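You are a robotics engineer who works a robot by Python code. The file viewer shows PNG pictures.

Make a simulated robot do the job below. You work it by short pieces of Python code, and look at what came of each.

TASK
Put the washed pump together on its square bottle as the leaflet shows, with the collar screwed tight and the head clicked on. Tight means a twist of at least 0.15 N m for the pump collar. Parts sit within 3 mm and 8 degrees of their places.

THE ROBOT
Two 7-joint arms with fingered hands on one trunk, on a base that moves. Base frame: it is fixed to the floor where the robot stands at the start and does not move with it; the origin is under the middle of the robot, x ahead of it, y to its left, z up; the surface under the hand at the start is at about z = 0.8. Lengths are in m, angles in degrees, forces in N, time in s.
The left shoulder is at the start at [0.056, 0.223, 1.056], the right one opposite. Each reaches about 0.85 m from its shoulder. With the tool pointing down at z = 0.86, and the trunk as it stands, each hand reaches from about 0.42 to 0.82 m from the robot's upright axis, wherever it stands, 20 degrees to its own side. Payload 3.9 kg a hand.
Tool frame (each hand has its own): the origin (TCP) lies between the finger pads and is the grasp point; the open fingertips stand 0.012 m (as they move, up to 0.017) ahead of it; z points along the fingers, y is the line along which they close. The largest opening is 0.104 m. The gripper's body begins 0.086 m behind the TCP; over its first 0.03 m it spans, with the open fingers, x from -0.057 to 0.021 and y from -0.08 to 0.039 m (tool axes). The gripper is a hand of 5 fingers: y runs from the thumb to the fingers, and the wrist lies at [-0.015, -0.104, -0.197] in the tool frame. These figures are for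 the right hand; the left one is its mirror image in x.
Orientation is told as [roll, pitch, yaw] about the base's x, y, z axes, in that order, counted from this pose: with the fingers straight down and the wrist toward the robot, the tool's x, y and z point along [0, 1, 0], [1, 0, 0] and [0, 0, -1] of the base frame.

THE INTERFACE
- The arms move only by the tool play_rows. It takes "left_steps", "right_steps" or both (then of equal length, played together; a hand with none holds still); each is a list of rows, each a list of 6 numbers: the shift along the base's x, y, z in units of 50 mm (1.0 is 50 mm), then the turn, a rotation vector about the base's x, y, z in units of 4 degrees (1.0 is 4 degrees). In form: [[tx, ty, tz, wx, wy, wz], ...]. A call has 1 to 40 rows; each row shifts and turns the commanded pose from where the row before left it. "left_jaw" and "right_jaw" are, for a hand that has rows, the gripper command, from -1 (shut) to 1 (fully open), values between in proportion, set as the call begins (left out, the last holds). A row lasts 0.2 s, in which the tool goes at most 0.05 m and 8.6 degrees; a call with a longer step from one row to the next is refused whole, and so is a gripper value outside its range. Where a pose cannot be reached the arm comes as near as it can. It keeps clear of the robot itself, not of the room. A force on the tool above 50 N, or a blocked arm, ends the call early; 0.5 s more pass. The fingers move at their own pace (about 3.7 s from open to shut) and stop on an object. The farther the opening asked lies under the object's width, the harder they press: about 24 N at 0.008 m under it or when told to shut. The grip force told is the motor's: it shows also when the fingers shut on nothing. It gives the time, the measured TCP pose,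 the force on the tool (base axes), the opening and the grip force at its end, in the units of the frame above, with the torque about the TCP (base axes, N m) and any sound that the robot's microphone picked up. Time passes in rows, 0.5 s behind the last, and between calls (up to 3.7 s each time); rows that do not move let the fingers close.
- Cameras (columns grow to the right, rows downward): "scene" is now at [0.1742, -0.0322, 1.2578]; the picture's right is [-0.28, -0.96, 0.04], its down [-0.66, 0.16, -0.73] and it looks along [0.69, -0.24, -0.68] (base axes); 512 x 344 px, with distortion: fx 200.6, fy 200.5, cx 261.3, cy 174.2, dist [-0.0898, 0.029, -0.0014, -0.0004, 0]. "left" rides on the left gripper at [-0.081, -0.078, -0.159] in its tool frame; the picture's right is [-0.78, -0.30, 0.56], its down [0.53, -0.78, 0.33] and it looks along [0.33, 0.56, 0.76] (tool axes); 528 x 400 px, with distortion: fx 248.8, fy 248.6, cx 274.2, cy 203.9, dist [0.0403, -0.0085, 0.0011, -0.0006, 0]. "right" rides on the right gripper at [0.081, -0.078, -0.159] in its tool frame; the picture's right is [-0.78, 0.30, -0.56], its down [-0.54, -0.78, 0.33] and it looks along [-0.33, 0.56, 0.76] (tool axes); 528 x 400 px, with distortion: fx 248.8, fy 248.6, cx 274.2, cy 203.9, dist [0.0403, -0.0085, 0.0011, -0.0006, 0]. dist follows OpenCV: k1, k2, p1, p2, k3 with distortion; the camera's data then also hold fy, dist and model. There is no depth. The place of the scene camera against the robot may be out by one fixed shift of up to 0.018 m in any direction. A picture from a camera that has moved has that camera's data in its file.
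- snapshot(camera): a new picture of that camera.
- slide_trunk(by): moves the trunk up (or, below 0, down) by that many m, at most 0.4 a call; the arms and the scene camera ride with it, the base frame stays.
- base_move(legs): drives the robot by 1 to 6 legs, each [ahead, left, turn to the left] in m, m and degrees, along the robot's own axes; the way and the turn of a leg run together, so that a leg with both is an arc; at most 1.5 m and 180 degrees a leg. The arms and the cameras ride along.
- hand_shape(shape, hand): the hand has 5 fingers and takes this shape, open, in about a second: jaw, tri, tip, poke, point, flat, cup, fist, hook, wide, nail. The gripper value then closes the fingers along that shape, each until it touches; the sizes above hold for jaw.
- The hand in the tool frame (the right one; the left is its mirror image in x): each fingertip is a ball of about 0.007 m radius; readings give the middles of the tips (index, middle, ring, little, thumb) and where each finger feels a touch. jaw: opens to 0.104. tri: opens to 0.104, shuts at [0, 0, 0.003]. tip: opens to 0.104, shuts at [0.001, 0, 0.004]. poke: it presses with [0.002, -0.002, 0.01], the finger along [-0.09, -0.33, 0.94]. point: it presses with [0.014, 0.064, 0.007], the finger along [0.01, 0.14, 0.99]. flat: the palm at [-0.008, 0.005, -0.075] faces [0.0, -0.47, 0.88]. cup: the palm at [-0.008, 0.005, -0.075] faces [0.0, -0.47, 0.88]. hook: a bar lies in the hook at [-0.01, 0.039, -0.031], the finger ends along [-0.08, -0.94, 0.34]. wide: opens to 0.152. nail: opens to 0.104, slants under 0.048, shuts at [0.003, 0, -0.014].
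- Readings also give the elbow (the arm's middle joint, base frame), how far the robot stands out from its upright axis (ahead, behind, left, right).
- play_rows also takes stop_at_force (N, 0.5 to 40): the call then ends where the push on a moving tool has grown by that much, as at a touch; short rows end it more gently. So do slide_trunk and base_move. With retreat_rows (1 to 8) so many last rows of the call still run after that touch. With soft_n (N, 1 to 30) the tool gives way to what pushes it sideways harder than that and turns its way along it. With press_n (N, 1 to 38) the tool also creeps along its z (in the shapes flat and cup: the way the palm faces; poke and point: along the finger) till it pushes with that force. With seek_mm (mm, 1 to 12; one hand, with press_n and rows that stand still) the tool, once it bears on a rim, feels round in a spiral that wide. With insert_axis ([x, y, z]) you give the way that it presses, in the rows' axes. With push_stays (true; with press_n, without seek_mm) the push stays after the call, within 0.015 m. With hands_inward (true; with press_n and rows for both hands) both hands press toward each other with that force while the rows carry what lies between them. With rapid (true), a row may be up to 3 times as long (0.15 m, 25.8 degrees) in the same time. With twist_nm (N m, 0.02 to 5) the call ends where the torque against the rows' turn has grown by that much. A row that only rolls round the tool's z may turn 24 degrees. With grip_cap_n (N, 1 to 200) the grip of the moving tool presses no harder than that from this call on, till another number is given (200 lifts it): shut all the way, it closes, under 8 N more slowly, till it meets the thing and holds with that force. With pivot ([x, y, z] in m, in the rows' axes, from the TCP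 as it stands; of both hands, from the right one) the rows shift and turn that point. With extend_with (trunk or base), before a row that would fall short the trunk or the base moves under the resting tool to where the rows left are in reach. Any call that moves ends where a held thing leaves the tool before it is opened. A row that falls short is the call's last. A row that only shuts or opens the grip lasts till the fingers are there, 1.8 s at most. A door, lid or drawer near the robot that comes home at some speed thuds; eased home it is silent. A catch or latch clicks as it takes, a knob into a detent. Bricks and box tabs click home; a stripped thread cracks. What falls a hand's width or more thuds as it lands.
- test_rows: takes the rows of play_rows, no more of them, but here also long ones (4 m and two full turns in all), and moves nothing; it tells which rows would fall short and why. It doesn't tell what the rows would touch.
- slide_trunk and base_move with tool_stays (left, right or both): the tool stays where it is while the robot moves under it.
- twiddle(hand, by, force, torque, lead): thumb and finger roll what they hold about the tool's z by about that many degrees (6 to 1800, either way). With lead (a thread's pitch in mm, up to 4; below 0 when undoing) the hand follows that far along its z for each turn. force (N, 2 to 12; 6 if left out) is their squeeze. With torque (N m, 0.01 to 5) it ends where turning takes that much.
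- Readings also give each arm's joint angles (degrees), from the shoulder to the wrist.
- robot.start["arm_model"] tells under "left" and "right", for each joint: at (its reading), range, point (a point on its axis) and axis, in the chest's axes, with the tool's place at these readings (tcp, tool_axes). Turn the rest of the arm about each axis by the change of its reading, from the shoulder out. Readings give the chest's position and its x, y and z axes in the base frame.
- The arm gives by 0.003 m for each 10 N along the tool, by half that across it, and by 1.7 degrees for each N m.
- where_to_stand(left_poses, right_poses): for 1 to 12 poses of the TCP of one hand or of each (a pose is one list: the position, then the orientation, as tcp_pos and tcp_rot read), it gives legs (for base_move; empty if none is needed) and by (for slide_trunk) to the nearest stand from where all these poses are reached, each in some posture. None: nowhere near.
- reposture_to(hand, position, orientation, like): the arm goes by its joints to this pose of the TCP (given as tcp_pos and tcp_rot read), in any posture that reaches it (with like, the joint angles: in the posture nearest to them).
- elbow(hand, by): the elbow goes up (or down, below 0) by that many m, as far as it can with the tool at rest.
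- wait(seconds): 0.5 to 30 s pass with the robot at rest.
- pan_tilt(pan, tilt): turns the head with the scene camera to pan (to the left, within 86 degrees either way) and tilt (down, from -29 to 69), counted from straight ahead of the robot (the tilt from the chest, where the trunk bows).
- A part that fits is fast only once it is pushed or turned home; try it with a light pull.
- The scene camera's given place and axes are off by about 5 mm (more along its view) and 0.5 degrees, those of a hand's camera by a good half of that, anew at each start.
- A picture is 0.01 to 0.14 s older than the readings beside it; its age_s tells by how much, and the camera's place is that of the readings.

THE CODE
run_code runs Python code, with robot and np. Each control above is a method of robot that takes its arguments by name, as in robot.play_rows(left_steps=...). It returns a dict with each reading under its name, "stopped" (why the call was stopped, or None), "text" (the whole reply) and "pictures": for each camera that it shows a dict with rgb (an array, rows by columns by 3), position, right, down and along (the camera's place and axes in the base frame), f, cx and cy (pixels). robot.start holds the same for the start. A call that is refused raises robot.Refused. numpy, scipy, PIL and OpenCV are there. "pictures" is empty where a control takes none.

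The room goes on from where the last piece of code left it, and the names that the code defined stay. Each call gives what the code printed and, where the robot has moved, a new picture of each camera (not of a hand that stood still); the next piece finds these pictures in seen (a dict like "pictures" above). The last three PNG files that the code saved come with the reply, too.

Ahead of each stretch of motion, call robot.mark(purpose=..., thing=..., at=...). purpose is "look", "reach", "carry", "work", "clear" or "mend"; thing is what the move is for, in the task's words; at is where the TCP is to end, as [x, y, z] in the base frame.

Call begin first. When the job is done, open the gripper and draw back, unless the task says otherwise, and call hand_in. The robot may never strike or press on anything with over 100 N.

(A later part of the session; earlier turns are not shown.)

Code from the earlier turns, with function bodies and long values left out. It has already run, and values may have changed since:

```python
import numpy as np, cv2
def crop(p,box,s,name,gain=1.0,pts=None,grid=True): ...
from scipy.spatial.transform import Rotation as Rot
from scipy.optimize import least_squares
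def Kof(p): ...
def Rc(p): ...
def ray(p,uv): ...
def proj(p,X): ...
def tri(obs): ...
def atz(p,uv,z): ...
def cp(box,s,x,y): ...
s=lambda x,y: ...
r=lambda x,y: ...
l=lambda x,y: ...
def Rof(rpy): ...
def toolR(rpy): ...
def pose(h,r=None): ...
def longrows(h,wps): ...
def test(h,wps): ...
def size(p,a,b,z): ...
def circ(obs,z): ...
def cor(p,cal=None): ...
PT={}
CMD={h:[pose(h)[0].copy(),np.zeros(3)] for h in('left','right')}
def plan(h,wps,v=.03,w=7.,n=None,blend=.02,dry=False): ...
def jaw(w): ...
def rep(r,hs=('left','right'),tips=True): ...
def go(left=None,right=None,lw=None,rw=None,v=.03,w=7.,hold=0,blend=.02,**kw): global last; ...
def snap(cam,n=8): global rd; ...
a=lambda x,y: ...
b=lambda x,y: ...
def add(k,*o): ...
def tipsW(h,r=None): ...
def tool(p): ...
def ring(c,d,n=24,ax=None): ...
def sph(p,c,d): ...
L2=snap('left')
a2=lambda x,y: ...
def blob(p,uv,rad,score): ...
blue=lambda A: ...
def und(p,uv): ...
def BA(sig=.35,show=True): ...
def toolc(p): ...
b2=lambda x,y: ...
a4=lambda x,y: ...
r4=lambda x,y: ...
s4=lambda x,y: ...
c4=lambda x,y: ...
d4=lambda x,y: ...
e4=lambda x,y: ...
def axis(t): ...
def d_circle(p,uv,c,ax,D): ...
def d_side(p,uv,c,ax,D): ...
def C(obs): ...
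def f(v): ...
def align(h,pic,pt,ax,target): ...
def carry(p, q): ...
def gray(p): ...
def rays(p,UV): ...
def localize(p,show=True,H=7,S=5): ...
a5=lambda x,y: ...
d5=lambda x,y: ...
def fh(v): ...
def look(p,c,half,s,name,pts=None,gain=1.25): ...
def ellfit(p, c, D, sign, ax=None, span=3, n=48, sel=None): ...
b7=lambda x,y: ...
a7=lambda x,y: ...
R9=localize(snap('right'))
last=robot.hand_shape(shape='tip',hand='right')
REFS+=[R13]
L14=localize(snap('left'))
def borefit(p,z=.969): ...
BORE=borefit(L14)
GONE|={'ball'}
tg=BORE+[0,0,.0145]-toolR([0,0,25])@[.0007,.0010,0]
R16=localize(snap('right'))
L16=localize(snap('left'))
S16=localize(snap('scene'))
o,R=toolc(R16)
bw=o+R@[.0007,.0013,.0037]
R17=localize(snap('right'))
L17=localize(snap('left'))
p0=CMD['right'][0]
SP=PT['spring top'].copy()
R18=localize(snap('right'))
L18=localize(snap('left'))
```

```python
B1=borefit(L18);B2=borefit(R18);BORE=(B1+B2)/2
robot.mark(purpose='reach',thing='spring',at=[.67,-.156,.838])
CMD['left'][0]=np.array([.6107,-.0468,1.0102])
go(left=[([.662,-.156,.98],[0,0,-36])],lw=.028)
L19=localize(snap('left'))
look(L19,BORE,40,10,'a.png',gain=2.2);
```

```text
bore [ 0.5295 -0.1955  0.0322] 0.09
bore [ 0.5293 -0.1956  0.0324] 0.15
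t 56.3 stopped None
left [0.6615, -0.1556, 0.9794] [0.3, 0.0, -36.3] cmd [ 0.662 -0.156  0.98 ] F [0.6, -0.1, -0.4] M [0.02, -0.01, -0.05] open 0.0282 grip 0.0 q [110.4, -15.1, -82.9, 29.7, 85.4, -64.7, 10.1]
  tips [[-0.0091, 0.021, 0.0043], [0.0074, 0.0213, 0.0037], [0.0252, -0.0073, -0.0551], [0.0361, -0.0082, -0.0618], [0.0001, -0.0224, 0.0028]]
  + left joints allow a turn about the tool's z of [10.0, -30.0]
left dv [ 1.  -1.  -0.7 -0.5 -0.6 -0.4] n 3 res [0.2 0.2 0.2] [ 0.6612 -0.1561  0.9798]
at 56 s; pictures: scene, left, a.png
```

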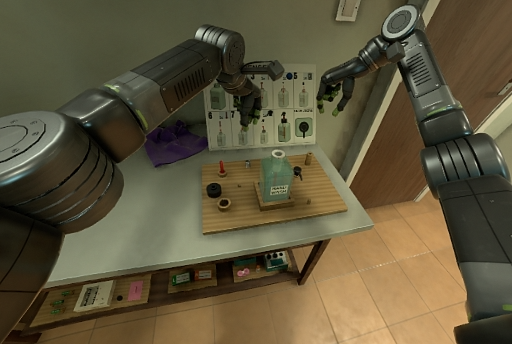

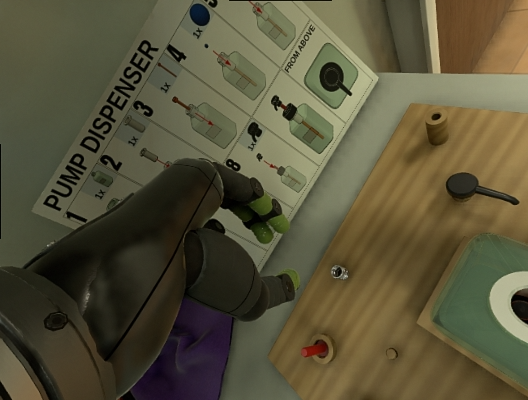

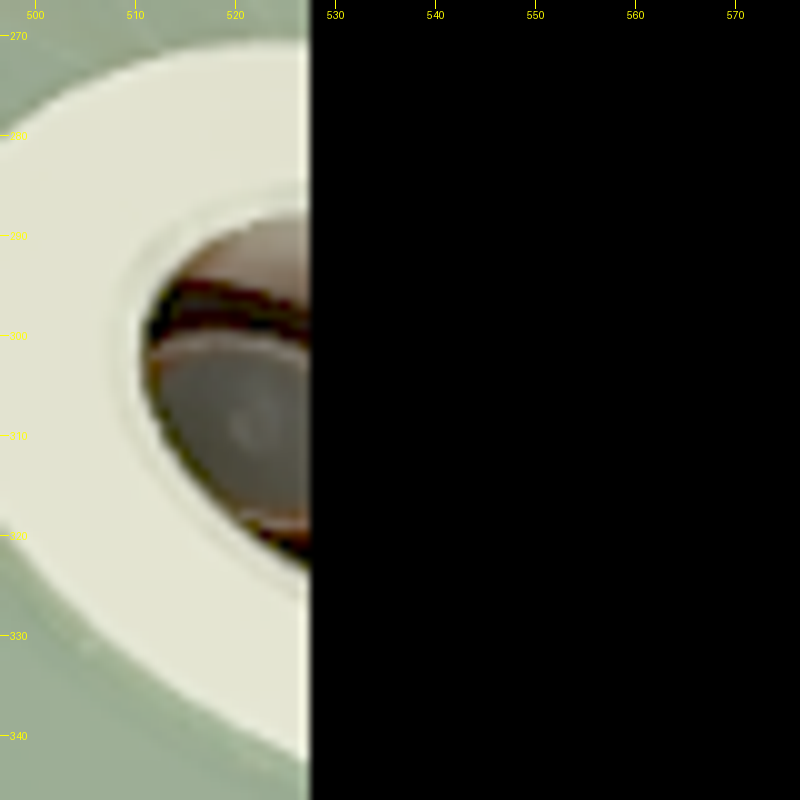

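```python
look(L19,BORE,30,10,'c.png',np.vstack([sph(L19,BORE-[0,0,.040],.0095),ring(BORE,.0323)]),gain=2.2)
tg=SP+[0,0,-.0008]
go(left=[(tg+[0,0,.05],[0,0,-45]),(tg,[0,0,-45])],v=.025,hold=1)
L20=localize(snap('left'));R20=localize(snap('right'))
o,R=toolc(L20);print('spring in tool',R.T@(SP-o));T=o+np.array(last['left_fingertips'])[[0,1,4]]@R.T
for p,n,h,sc in((L20,'a.png',45,9),(R20,'b.png',30,12)): look(p,SP-[0,0,.005],h,sc,n,np.vstack([sph(p,t,.014) for t in T]+[ring(SP,.0145),ring([*SP[:2],.8158],.0145)]))
```

```text
t 58.4 stopped None
left [0.6693, -0.1552, 0.836] [0.1, 0.1, -44.8] cmd [ 0.6699 -0.1556  0.8384] F [0.4, 0.4, -0.5] M [0.02, 0.02, 0.02] open 0.0282 grip 0.0 q [95.8, -14.3, -85.5, 28.6, 85.3, -52.5, -2.7]
  tips [[-0.0091, 0.021, 0.0043], [0.0074, 0.0213, 0.0037], [0.0252, -0.0073, -0.0551], [0.0361, -0.0082, -0.0618], [0.0001, -0.0224, 0.0028]]
  + left joints allow a turn about the tool's z of [0.0, -40.0]
left dv [-0.5 -0.7  0.3  0.8  0.4 -0.7] n 3 res [0.7 0.1 0.3] [ 0.67   -0.1556  0.8372]
right dv [-0.5  0.2 -1.2  0.6  0.4  0. ] n 6 res [1.3 0.1 0.3 0.1 0.7 0.1] [ 0.6199 -0.3699  1.0195]
spring in tool [-0.0001 -0.     -0.002 ]
at 58 s; pictures: scene, left, c.png, a.png, b.png
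```

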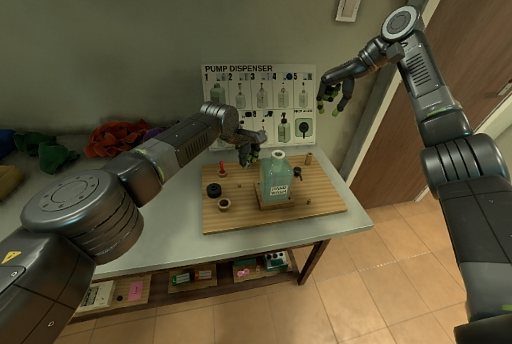

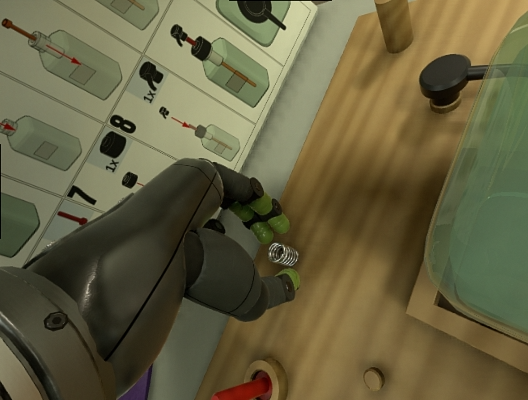

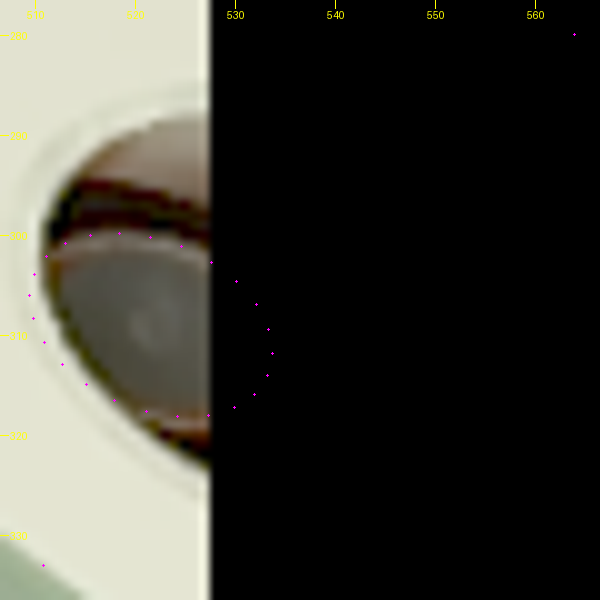

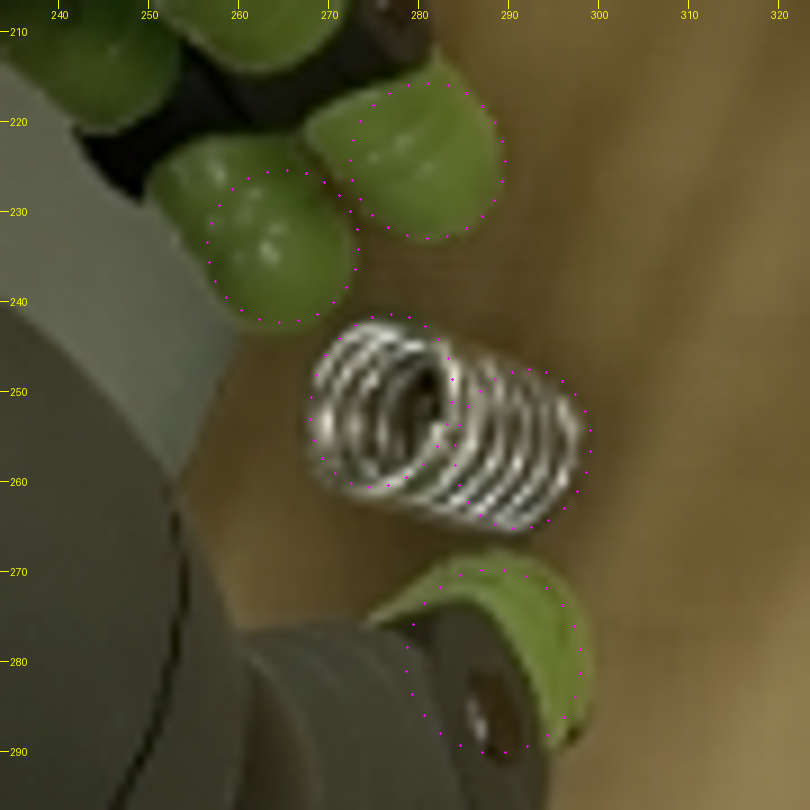

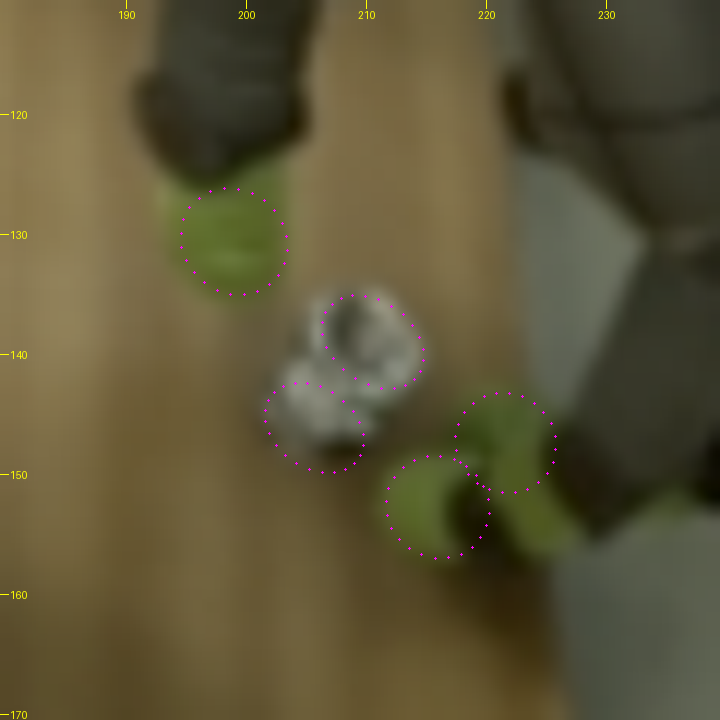

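```python
go(left=[],lw=0,hold=3,grip_cap_n=3.5)
L21=localize(snap('left'))
look(L21,SP-[0,0,.005],45,8,'a.png',np.vstack([ring(SP,.0145),ring([*SP[:2],.8158],.0145)]));
```

```text
t 60.1 stopped None
left [0.6692, -0.1553, 0.836] [0.1, 0.1, -44.8] cmd [ 0.6699 -0.1556  0.8384] F [0.3, 0.5, -0.2] M [-0.04, 0.0, -0.01] open 0.0091 grip 3.0 q [95.8, -14.4, -85.5, 28.6, 85.3, -52.5, -2.7]
  tips [[-0.0092, 0.0082, 0.0044], [0.0098, 0.0096, 0.004], [0.0253, -0.007, -0.06], [0.0364, -0.0077, -0.0653], [0.0005, -0.014, 0.0033]]
  + left_mean force [0.07, 0.09, 0.02]
  + left_touch [[-0.0044, 0.0041, 0.0041], [0.0052, 0.0056, 0.004], None, None, [0.0, -0.0075, 0.0027]]
  + right_mean force [0.01, -0.13, -0.07]
  + left joints allow a turn about the tool's z of [0.0, -40.0]
left dv [-0.4 -0.9  0.3  0.9  0.5 -0.7] n 4 res [1.3 0.9 0.2 0.1] [ 0.6699 -0.1558  0.8373]
at 60 s; pictures: scene, left, a.png
```

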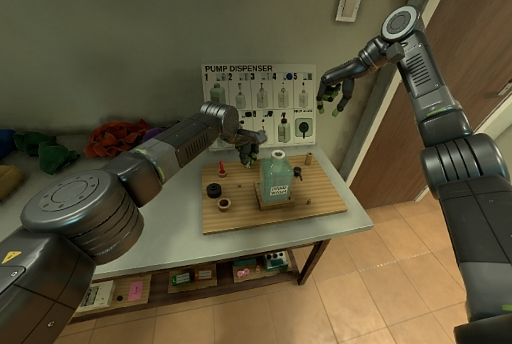

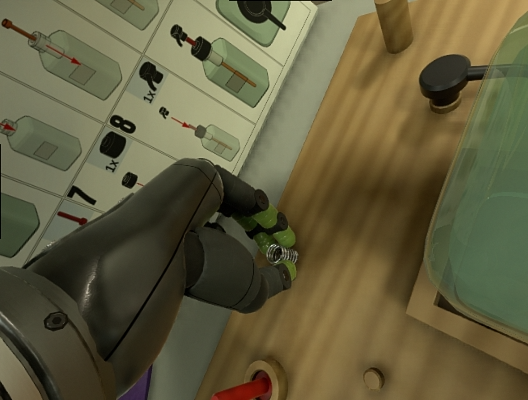

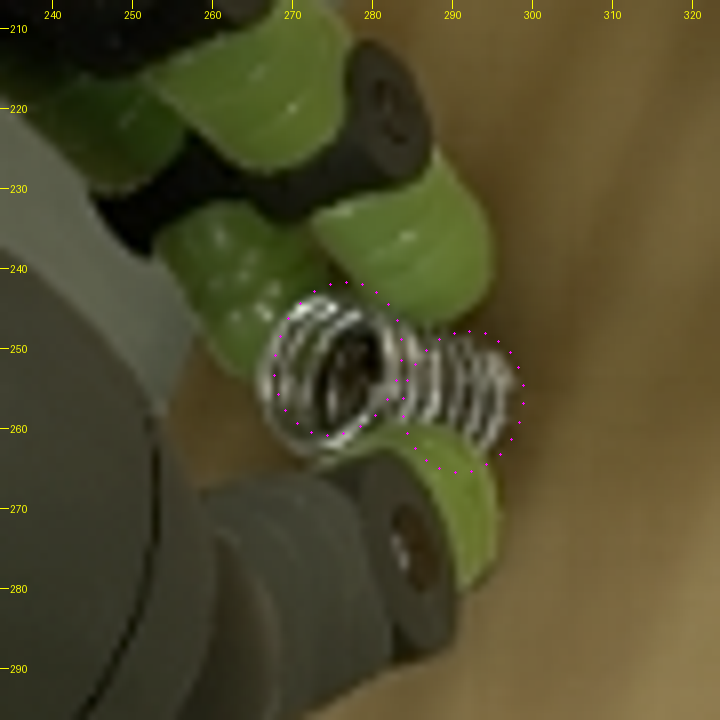

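```python
GONE|={'spring top'}
robot.mark(purpose='carry',thing='spring',at=[float(x) for x in BORE+[0,0,.012]])
tg=BORE+[0,0,.0285]-toolR([0,0,-40])@[.0005,-.0007,0]
go(left=[([.6699,-.1556,.92],[0,0,-44]),([.63,-.16,1.015],[0,0,-40]),(tg+[0,0,.018],[0,0,-40]),(tg,[0,0,-40])],v=.028,blend=.035,hold=1)
L22=localize(snap('left'));R22=localize(snap('right'));S22=localize(snap('scene'))
o,R=toolc(L22);zb=o[2]-.0215;print(o,zb)
pts=np.vstack([ring(BORE,.0323),ring([*BORE[:2],zb],.0145),ring([*BORE[:2],zb+.0235],.0145)])
l22=look(L22,BORE+[0,0,.015],36,12,'a.png',pts);r22=look(R22,BORE+[0,0,.01],36,12,'b.png',pts);s22=look(S22,BORE+[0,0,.01],16,20,'c.png',pts)
```

```text
t 63.9 stopped None
left [0.529, -0.1946, 0.9965] [0.3, 0.2, -40.1] cmd [ 0.5296 -0.1964  0.9975] F [0.0, 0.1, 0.5] M [0.02, -0.01, -0.03] open 0.009 grip 3.6 q [116.6, -5.4, -87.0, 69.3, 83.1, -67.6, 39.2]
  tips [[-0.0092, 0.0082, 0.0044], [0.0077, 0.0097, 0.0037], [0.0249, -0.0061, -0.0606], [0.0364, -0.007, -0.0668], [0.0005, -0.014, 0.0033]]
  + left_touch [[-0.0038, 0.005, 0.0034], [0.0049, 0.0059, 0.0042], None, None, [0.0012, -0.0088, 0.0032]]
  + left joints allow a turn about the tool's z of [60.0, -50.0]
left dv [ 0.9 -0.5  0.6 -0.4 -0.6 -1.3] n 15 res [0.3 0.1 0.3 0.1 0.2 0.2 0.8 0.1 0.2 0.1 0.  0.  0.2 0.1 0.1] [ 0.5289 -0.1945  0.9978]
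right dv [-0.4 -0.  -0.9  0.6  0.4 -0.3] n 9 res [0.2 0.3 0.  0.2 0.7 0.1 0.2 0.  0.5] [ 0.6197 -0.3701  1.0195]
scene dv [ 0.  -0.  -0.1  0.2  0.  -0.4] n 8 res [0.2 0.2 0.1 0.  0.1 0.1 0.  0. ] 
[ 0.5289 -0.1945  0.9978] 0.976346934197445
at 64 s; pictures: scene, left, a.png, b.png, c.png
```

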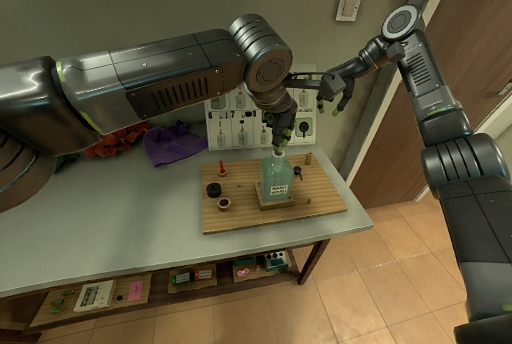

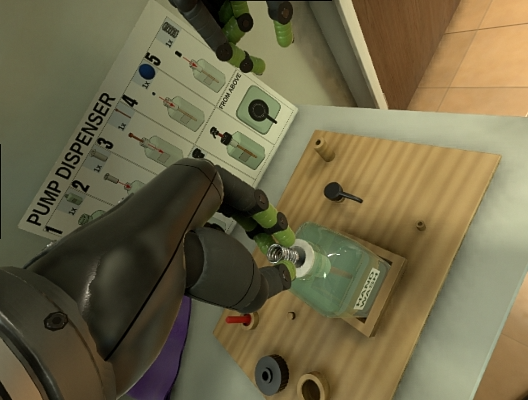

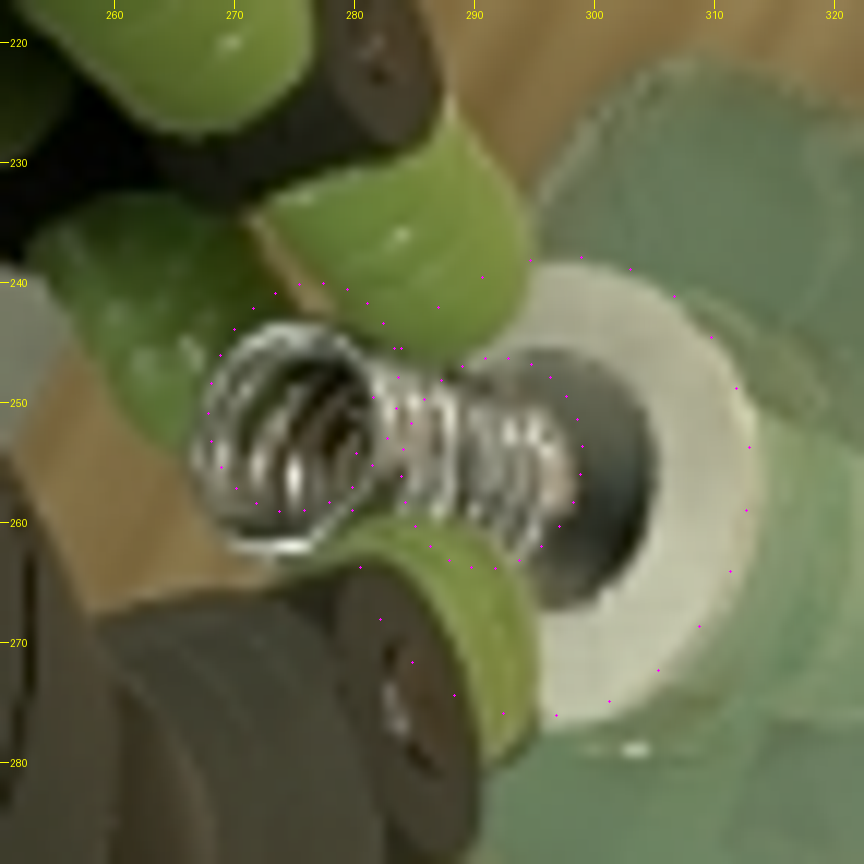

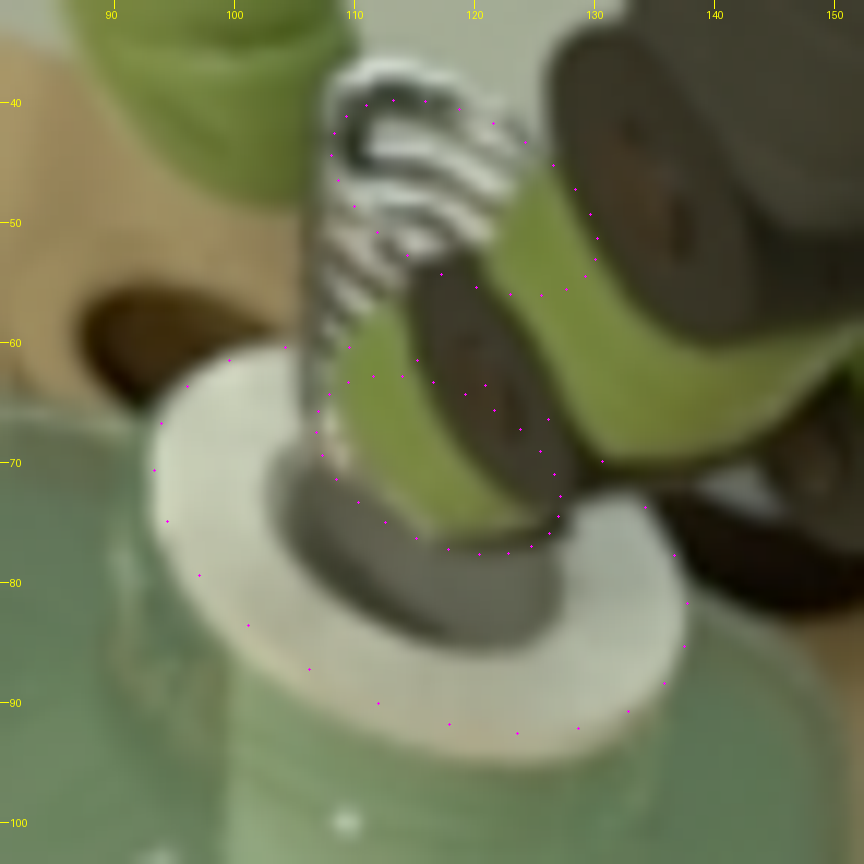

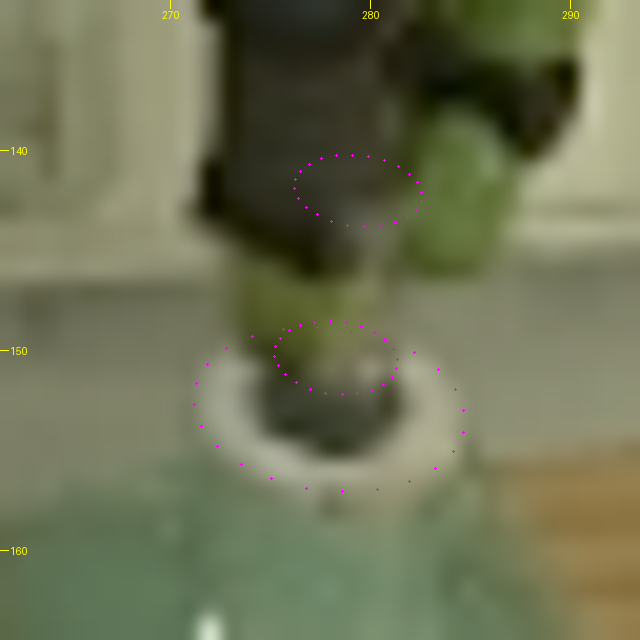

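```python
e=(Rot.from_rotvec([2,0,0],degrees=True)*Rof(CMD['left'][1])).as_euler('xyz',degrees=True)
q=CMD['left'][0]+[.0006,-.0022,-.004]
go(left=[(q,e),(q-[0,0,.0125],e)],v=.003,w=1.5,blend=.001,stop_at_force=2.5,hold=2)
L23=localize(snap('left'));R23=localize(snap('right'))
o,R=toolc(L23);zb=o[2]-.0215;print(o,zb)
pts=np.vstack([ring(BORE,.0323),ring([*BORE[:2],zb+.0235],.0145)])
look(L23,BORE+[0,0,.005],36,10,'a.png',pts);look(R23,BORE+[0,0,.005],36,10,'b.png',pts);
```

```text
t 66.2 stopped None
left [0.5301, -0.1977, 0.9829] [1.5, 1.1, -40.1] cmd [ 0.5302 -0.1986  0.981 ] F [0.3, 0.5, 0.4] M [-0.04, 0.0, 0.02] open 0.0083 grip 3.8 q [115.5, -6.8, -88.1, 68.3, 82.1, -67.7, 39.0]
  tips [[-0.0092, 0.0082, 0.0044], [0.0077, 0.0097, 0.0037], [0.0249, -0.0061, -0.0606], [0.0364, -0.007, -0.0668], [-0.0005, -0.015, 0.0033]]
  + left_mean force [-0.1, -0.17, 0.78]
  + left_touch [[-0.0046, 0.0073, 0.0067], [0.0049, 0.0053, 0.004], None, None, [-0.0001, -0.0074, 0.0029]]
  + right_mean force [-0.17, -0.16, 0.08]
  + left joints allow a turn about the tool's z of [60.0, -40.0]
left dv [ 0.8  0.1  0.9  0.3  0.2 -0.2] n 16 res [1.2 0.1 0.1 0.2 0.3 0.3 0.2 0.3 0.1 0.2 0.  0.1 0.2 0.  0.1 0.1] [ 0.5297 -0.1982  0.9823]
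right dv [-0.5 -0.1 -0.8  0.6  0.4 -0.3] n 9 res [0.2 0.3 0.  0.2 0.8 0.2 0.2 0.1 0.4] [ 0.6197 -0.3702  1.0197]
[ 0.5297 -0.1982  0.9823] 0.9608426283678585
at 66 s; pictures: scene, left, a.png, b.png
```

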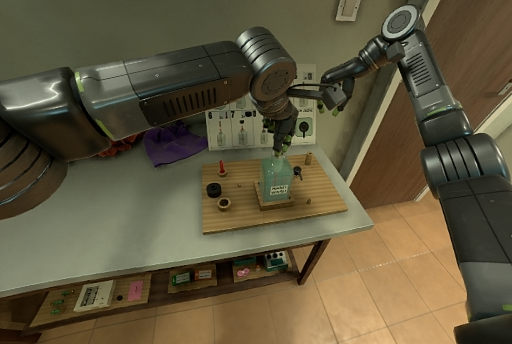

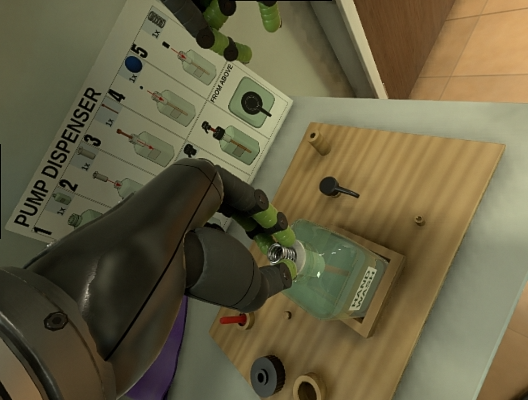

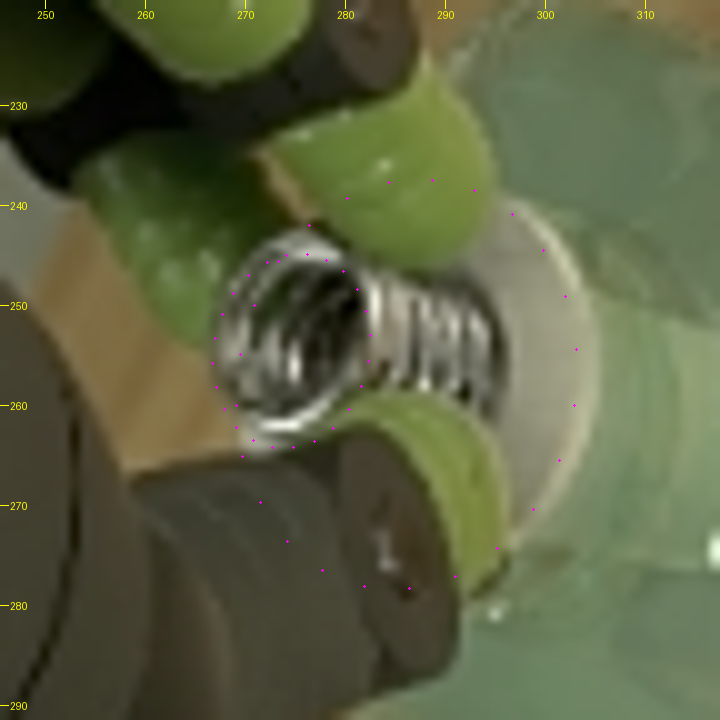

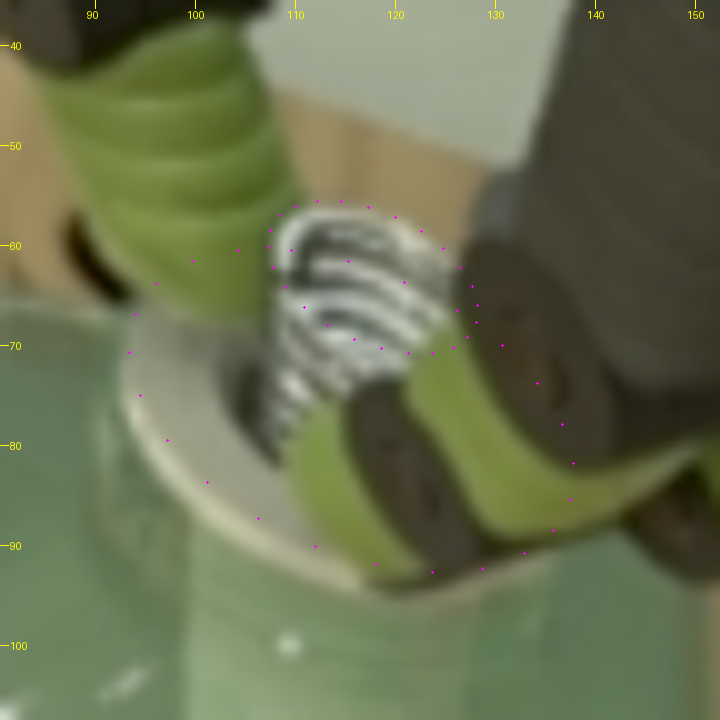

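```python
robot.mark(purpose='clear',thing='spring',at=[.53,-.197,1.0])
go(left=[],lw=.024,hold=3)
L24=localize(snap('left'));R24=localize(snap('right'))
look(L24,BORE+[0,0,.005],36,8,'a.png',gain=1.6);look(R24,BORE+[0,0,.005],36,8,'b.png',gain=1.6)
PI=PT['piston top'].copy()
look(L19,PI-[0,0,.03],24,14,'c.png',np.vstack([ring(PI,.0085),ring([*PI[:2],.822],.0155)]));
```

```text
t 68.0 stopped None
left [0.5301, -0.1978, 0.9827] [1.5, 1.2, -40.1] cmd [ 0.5302 -0.1986  0.981 ] F [0.9, -0.1, -0.4] M [0.0, 0.01, 0.01] open 0.0243 grip 0.0 q [115.5, -6.8, -88.1, 68.3, 82.1, -67.8, 39.0]
  tips [[-0.0082, 0.019, 0.0033], [0.0075, 0.0188, 0.0044], [0.0251, -0.0068, -0.0561], [0.0368, -0.0084, -0.0637], [0.0007, -0.0206, 0.0028]]
  + left_mean force [-0.03, -0.02, 0.28]
  + right_mean force [0.15, -0.11, 0.01]
  + left joints allow a turn about the tool's z of [60.0, -40.0]
left dv [ 0.9  0.3  1.  -0.1  0.4 -0.4] n 16 res [1.4 0.1 0.1 0.2 0.3 0.3 0.2 0.1 0.2 0.1 0.  0.1 0.3 0.1 0.1 0.1] [ 0.5298 -0.1982  0.9821]
right dv [-0.5 -0.  -1.   0.6  0.3 -0.2] n 8 res [0.3 0.  0.3 0.7 0.2 0.2 0.  0.5] [ 0.6197 -0.3701  1.0195]
at 68 s; pictures: scene, left, a.png, b.png, c.png
```

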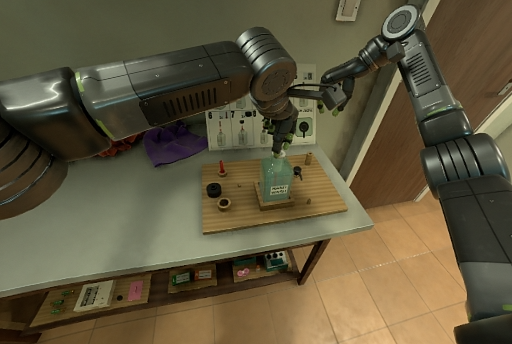

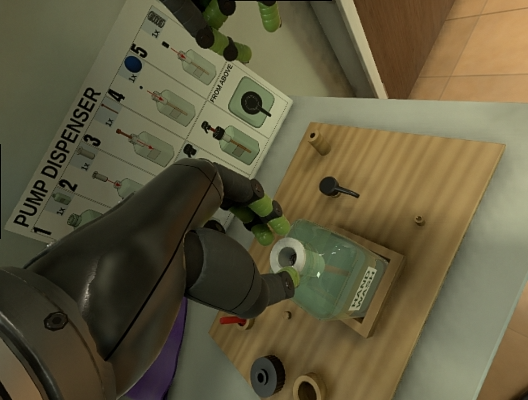

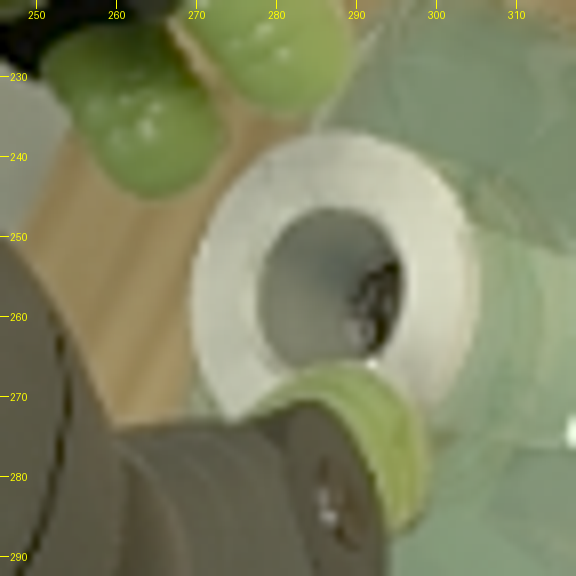

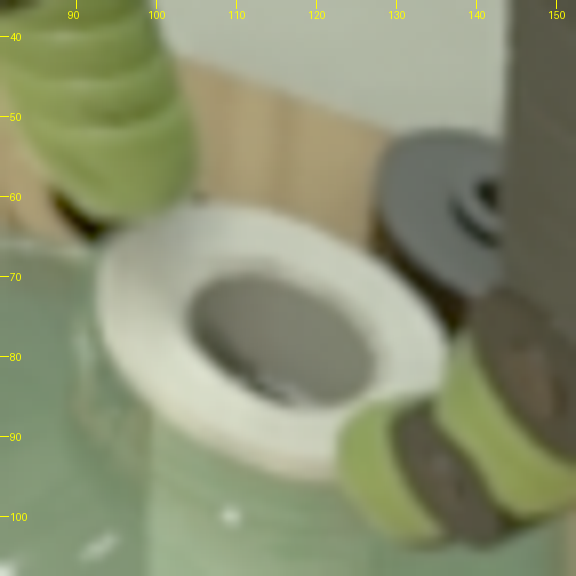

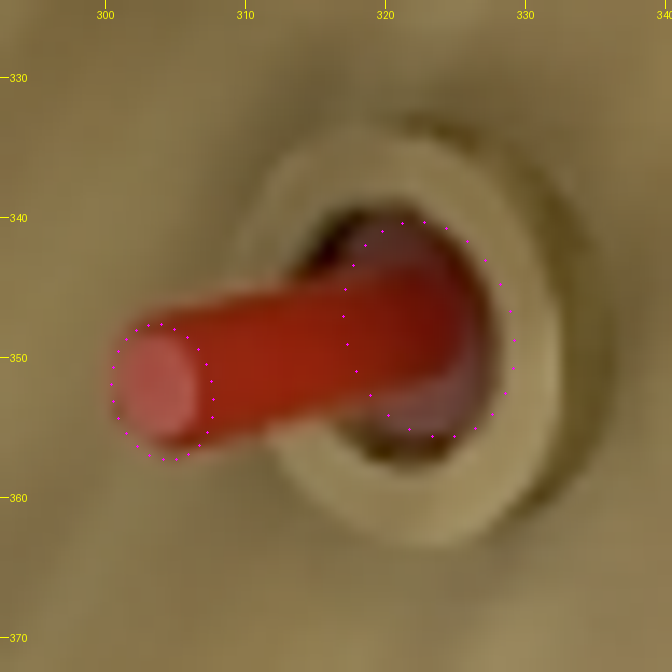

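```python
for p in(L22,L24,R18):
    for k,uv in p['obs']: add(k,(p,uv))
REFS+=[L24,R18]
robot.mark(purpose='reach',thing='piston',at=[.651,-.068,.864])
CMD['left'][0]=np.array([.5298,-.198,.9823])
go(left=[([.532,-.196,1.005],[0,0,-40]),([.645,-.074,.99],[0,0,-40])],blend=.015)
last=robot.hand_shape(shape='tip',hand='left')
tg=PI+[0,0,-.0055]-toolR([0,0,-40])@[-.0007,-.0003,0]
go(left=[tg+[0,0,.08],tg],lw=.022,v=.012,hold=1)
L25=localize(snap('left'));R25=localize(snap('right'))
o,R=toolc(L25);print('piston in tool',R.T@(PI-o));T=o+np.array(last['left_fingertips'])[[0,4]]@R.T
for p,n,h,sc in((L25,'a.png',45,9),(R25,'b.png',30,12)): look(p,PI-[0,0,.015],h,sc,n,np.vstack([sph(p,t,.014) for t in T]+[ring(PI,.0085)]))
```

```text
t 70.3 stopped None
left [0.645, -0.0733, 0.9888] [0.0, 0.2, -40.1] cmd [ 0.645 -0.074  0.99 ] F [0.1, -0.1, -0.3] M [-0.02, -0.01, -0.02] open 0.0243 grip 0.0 q [110.5, 4.8, -84.0, 56.3, 87.4, -65.9, 13.6]
  tips [[-0.0082, 0.019, 0.0033], [0.0075, 0.0188, 0.0044], [0.0251, -0.0068, -0.0561], [0.0351, -0.0073, -0.0623], [0.0007, -0.0206, 0.0028]]
  + left joints allow a turn about the tool's z of [40.0, -70.0]
t 74.3 stopped None
left [0.6525, -0.0666, 0.8617] [0.1, 0.1, -40.1] cmd [ 0.6518 -0.0679  0.8642] F [0.1, -0.9, -0.2] M [0.03, 0.01, -0.02] open 0.019 grip 0.1 q [99.4, 7.2, -89.3, 60.8, 79.8, -54.9, 16.7]
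  tips [[-0.0001, 0.0179, 0.0047], [0.0093, -0.0039, -0.047], [0.0251, -0.0068, -0.0561], [0.0351, -0.0073, -0.0623], [-0.0003, -0.0189, 0.003]]
  + left joints allow a turn about the tool's z of [40.0, -80.0]
left dv [-0.7 -0.4 -0.7 -0.2  0.3  0.4] n 2 res [0.1 0.1] [ 0.6518 -0.0681  0.8622]
right dv [-0.3  0.1 -0.7  0.1  0.4  0.2] n 9 res [0.6 0.2 0.4 0.1 0.1 0.1 0.2 0.1 0.6] [ 0.6198 -0.37    1.0197]
piston in tool [-0.0005 -0.0004 -0.0075]
at 74 s; pictures: scene, left, a.png, b.png
```

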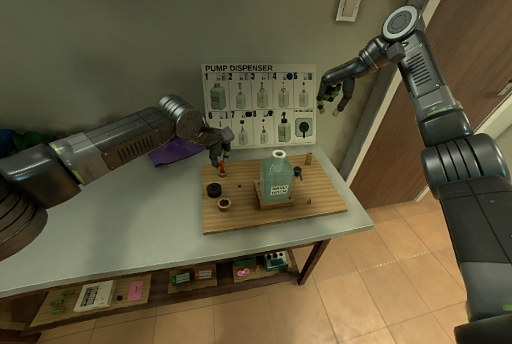

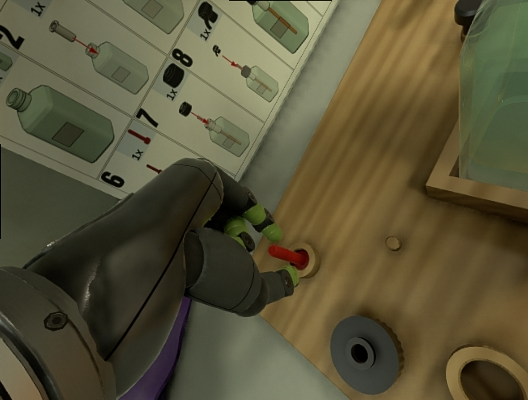

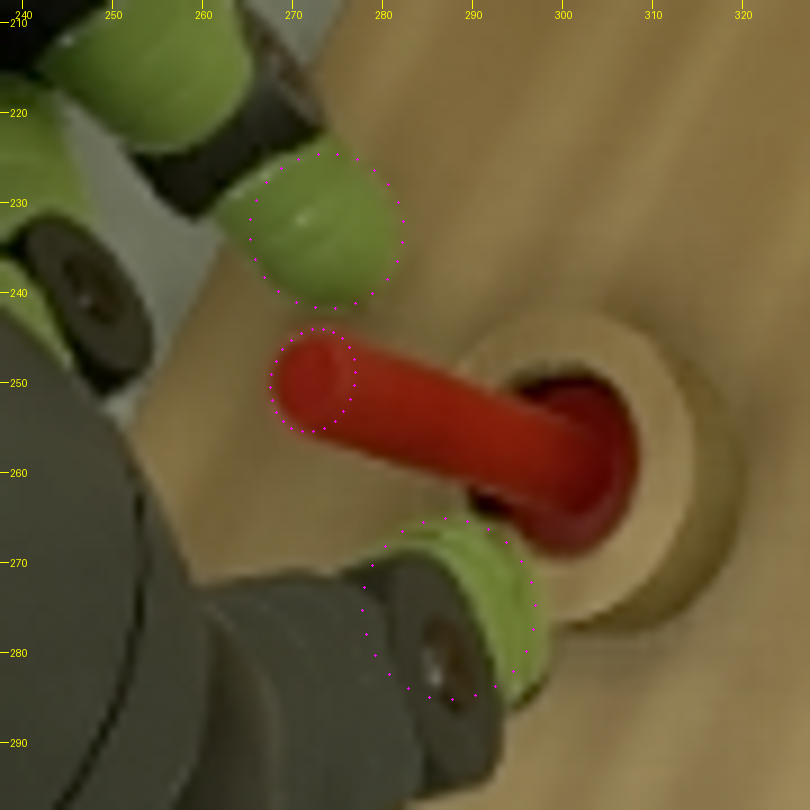

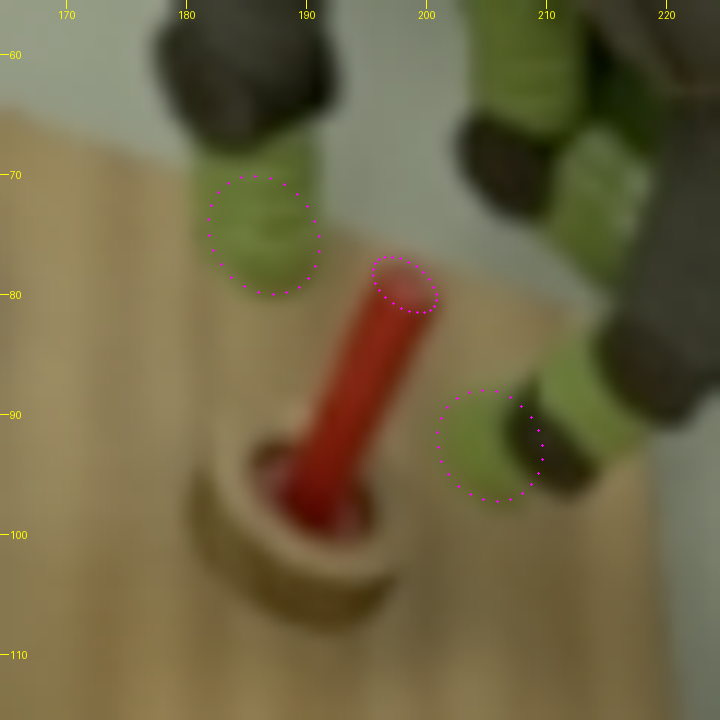

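```python
BORE=borefit(R25)
go(left=[],lw=0,hold=3,grip_cap_n=4.5)
tc=last.get('left_touch');assert tc and tc[0] and tc[4] and abs(tc[0][0]-tc[4][0])<.003
GONE|={'piston top'}
robot.mark(purpose='carry',thing='piston',at=[float(x) for x in BORE+[0,0,.031]])
CMD['left'][0]=np.array([.6518,-.0678,.8625])
tg=BORE+[0,0,.0535]-toolR([0,0,-40])@[-.0005,0,0]
go(left=[[.6518,-.0678,.96],[.59,-.13,1.04],tg+[0,0,.018],tg],v=.028,blend=.035,hold=1)
L26=localize(snap('left'));R26=localize(snap('right'));S26=localize(snap('scene'))
o,R=toolc(L26);zb=o[2]-.0464;print(o,zb)
pts=np.vstack([ring(BORE,.0323),ring([*BORE[:2],zb],.0155),ring([*BORE[:2],zb+.054],.0085)])
l26=look(L26,BORE+[0,0,.025],36,12,'a.png',pts);r26=look(R26,BORE+[0,0,.025],48,10,'b.png',pts);s26=look(S26,BORE+[0,0,.02],20,18,'c.png',pts)
```

```text
bore [ 0.5289 -0.1963  0.0325] 0.11
t 75.8 stopped None
left [0.6524, -0.0668, 0.8619] [0.1, 0.1, -40.1] cmd [ 0.6518 -0.0679  0.8642] F [0.0, -1.2, 0.0] M [0.0, 0.0, -0.02] open 0.0004 grip 4.6 q [99.4, 7.2, -89.3, 60.9, 79.8, -54.9, 16.7]
  tips [[-0.0015, 0.0067, 0.0045], [0.009, -0.0043, -0.0543], [0.0243, -0.0067, -0.0617], [0.0365, -0.0079, -0.0665], [-0.0011, -0.0122, 0.0035]]
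  + left_mean force [0.11, -0.11, 0.25]
  + left_touch [[-0.0014, 0.0035, 0.005], None, None, None, [0.0002, -0.0057, 0.0023]]
  + right_mean force [0.04, -0.15, 0.05]
  + left joints allow a turn about the tool's z of [40.0, -80.0]
t 79.2 stopped None
left [0.5278, -0.1967, 1.0229] [0.1, 0.1, -40.1] cmd [ 0.5292 -0.1959  1.0225] F [0.0, -0.7, 0.1] M [-0.01, 0.01, -0.01] open 0.0 grip 4.1 q [118.4, -6.5, -85.1, 66.2, 85.0, -69.6, 37.0]
  tips [[-0.0014, 0.0071, 0.0052], [0.0084, -0.003, -0.0554], [0.0249, -0.0065, -0.0629], [0.0366, -0.0077, -0.0674], [-0.0015, -0.0122, 0.0032]]
  + left_touch [[-0.0017, 0.0028, 0.0054], None, None, None, [-0.0006, -0.0058, 0.0035]]
  + left joints allow a turn about the tool's z of [60.0, -40.0]
left dv [ 0.7 -0.2  1.2 -0.4 -0.8  0.3] n 14 res [0.1 0.4 0.1 0.1 0.1 0.2 0.1 0.1 0.1 0.1 0.1 0.1 0.  0. ] [ 0.5287 -0.1972  1.024 ]
right dv [-0.3  0.2 -0.9  0.   0.4  0.2] n 8 res [0.1 0.3 0.1 0.1 0.  0.1 0.  0.5] [ 0.6198 -0.3698  1.0197]
scene dv [ 0.   0.  -0.   0.  -0.1 -0.1] n 8 res [0.  0.1 0.1 0.  0.  0.1 0.  0.1] 
[ 0.5287 -0.1972  1.024 ] 0.9775763462503746
at 79 s; pictures: scene, left, a.png, b.png, c.png
```

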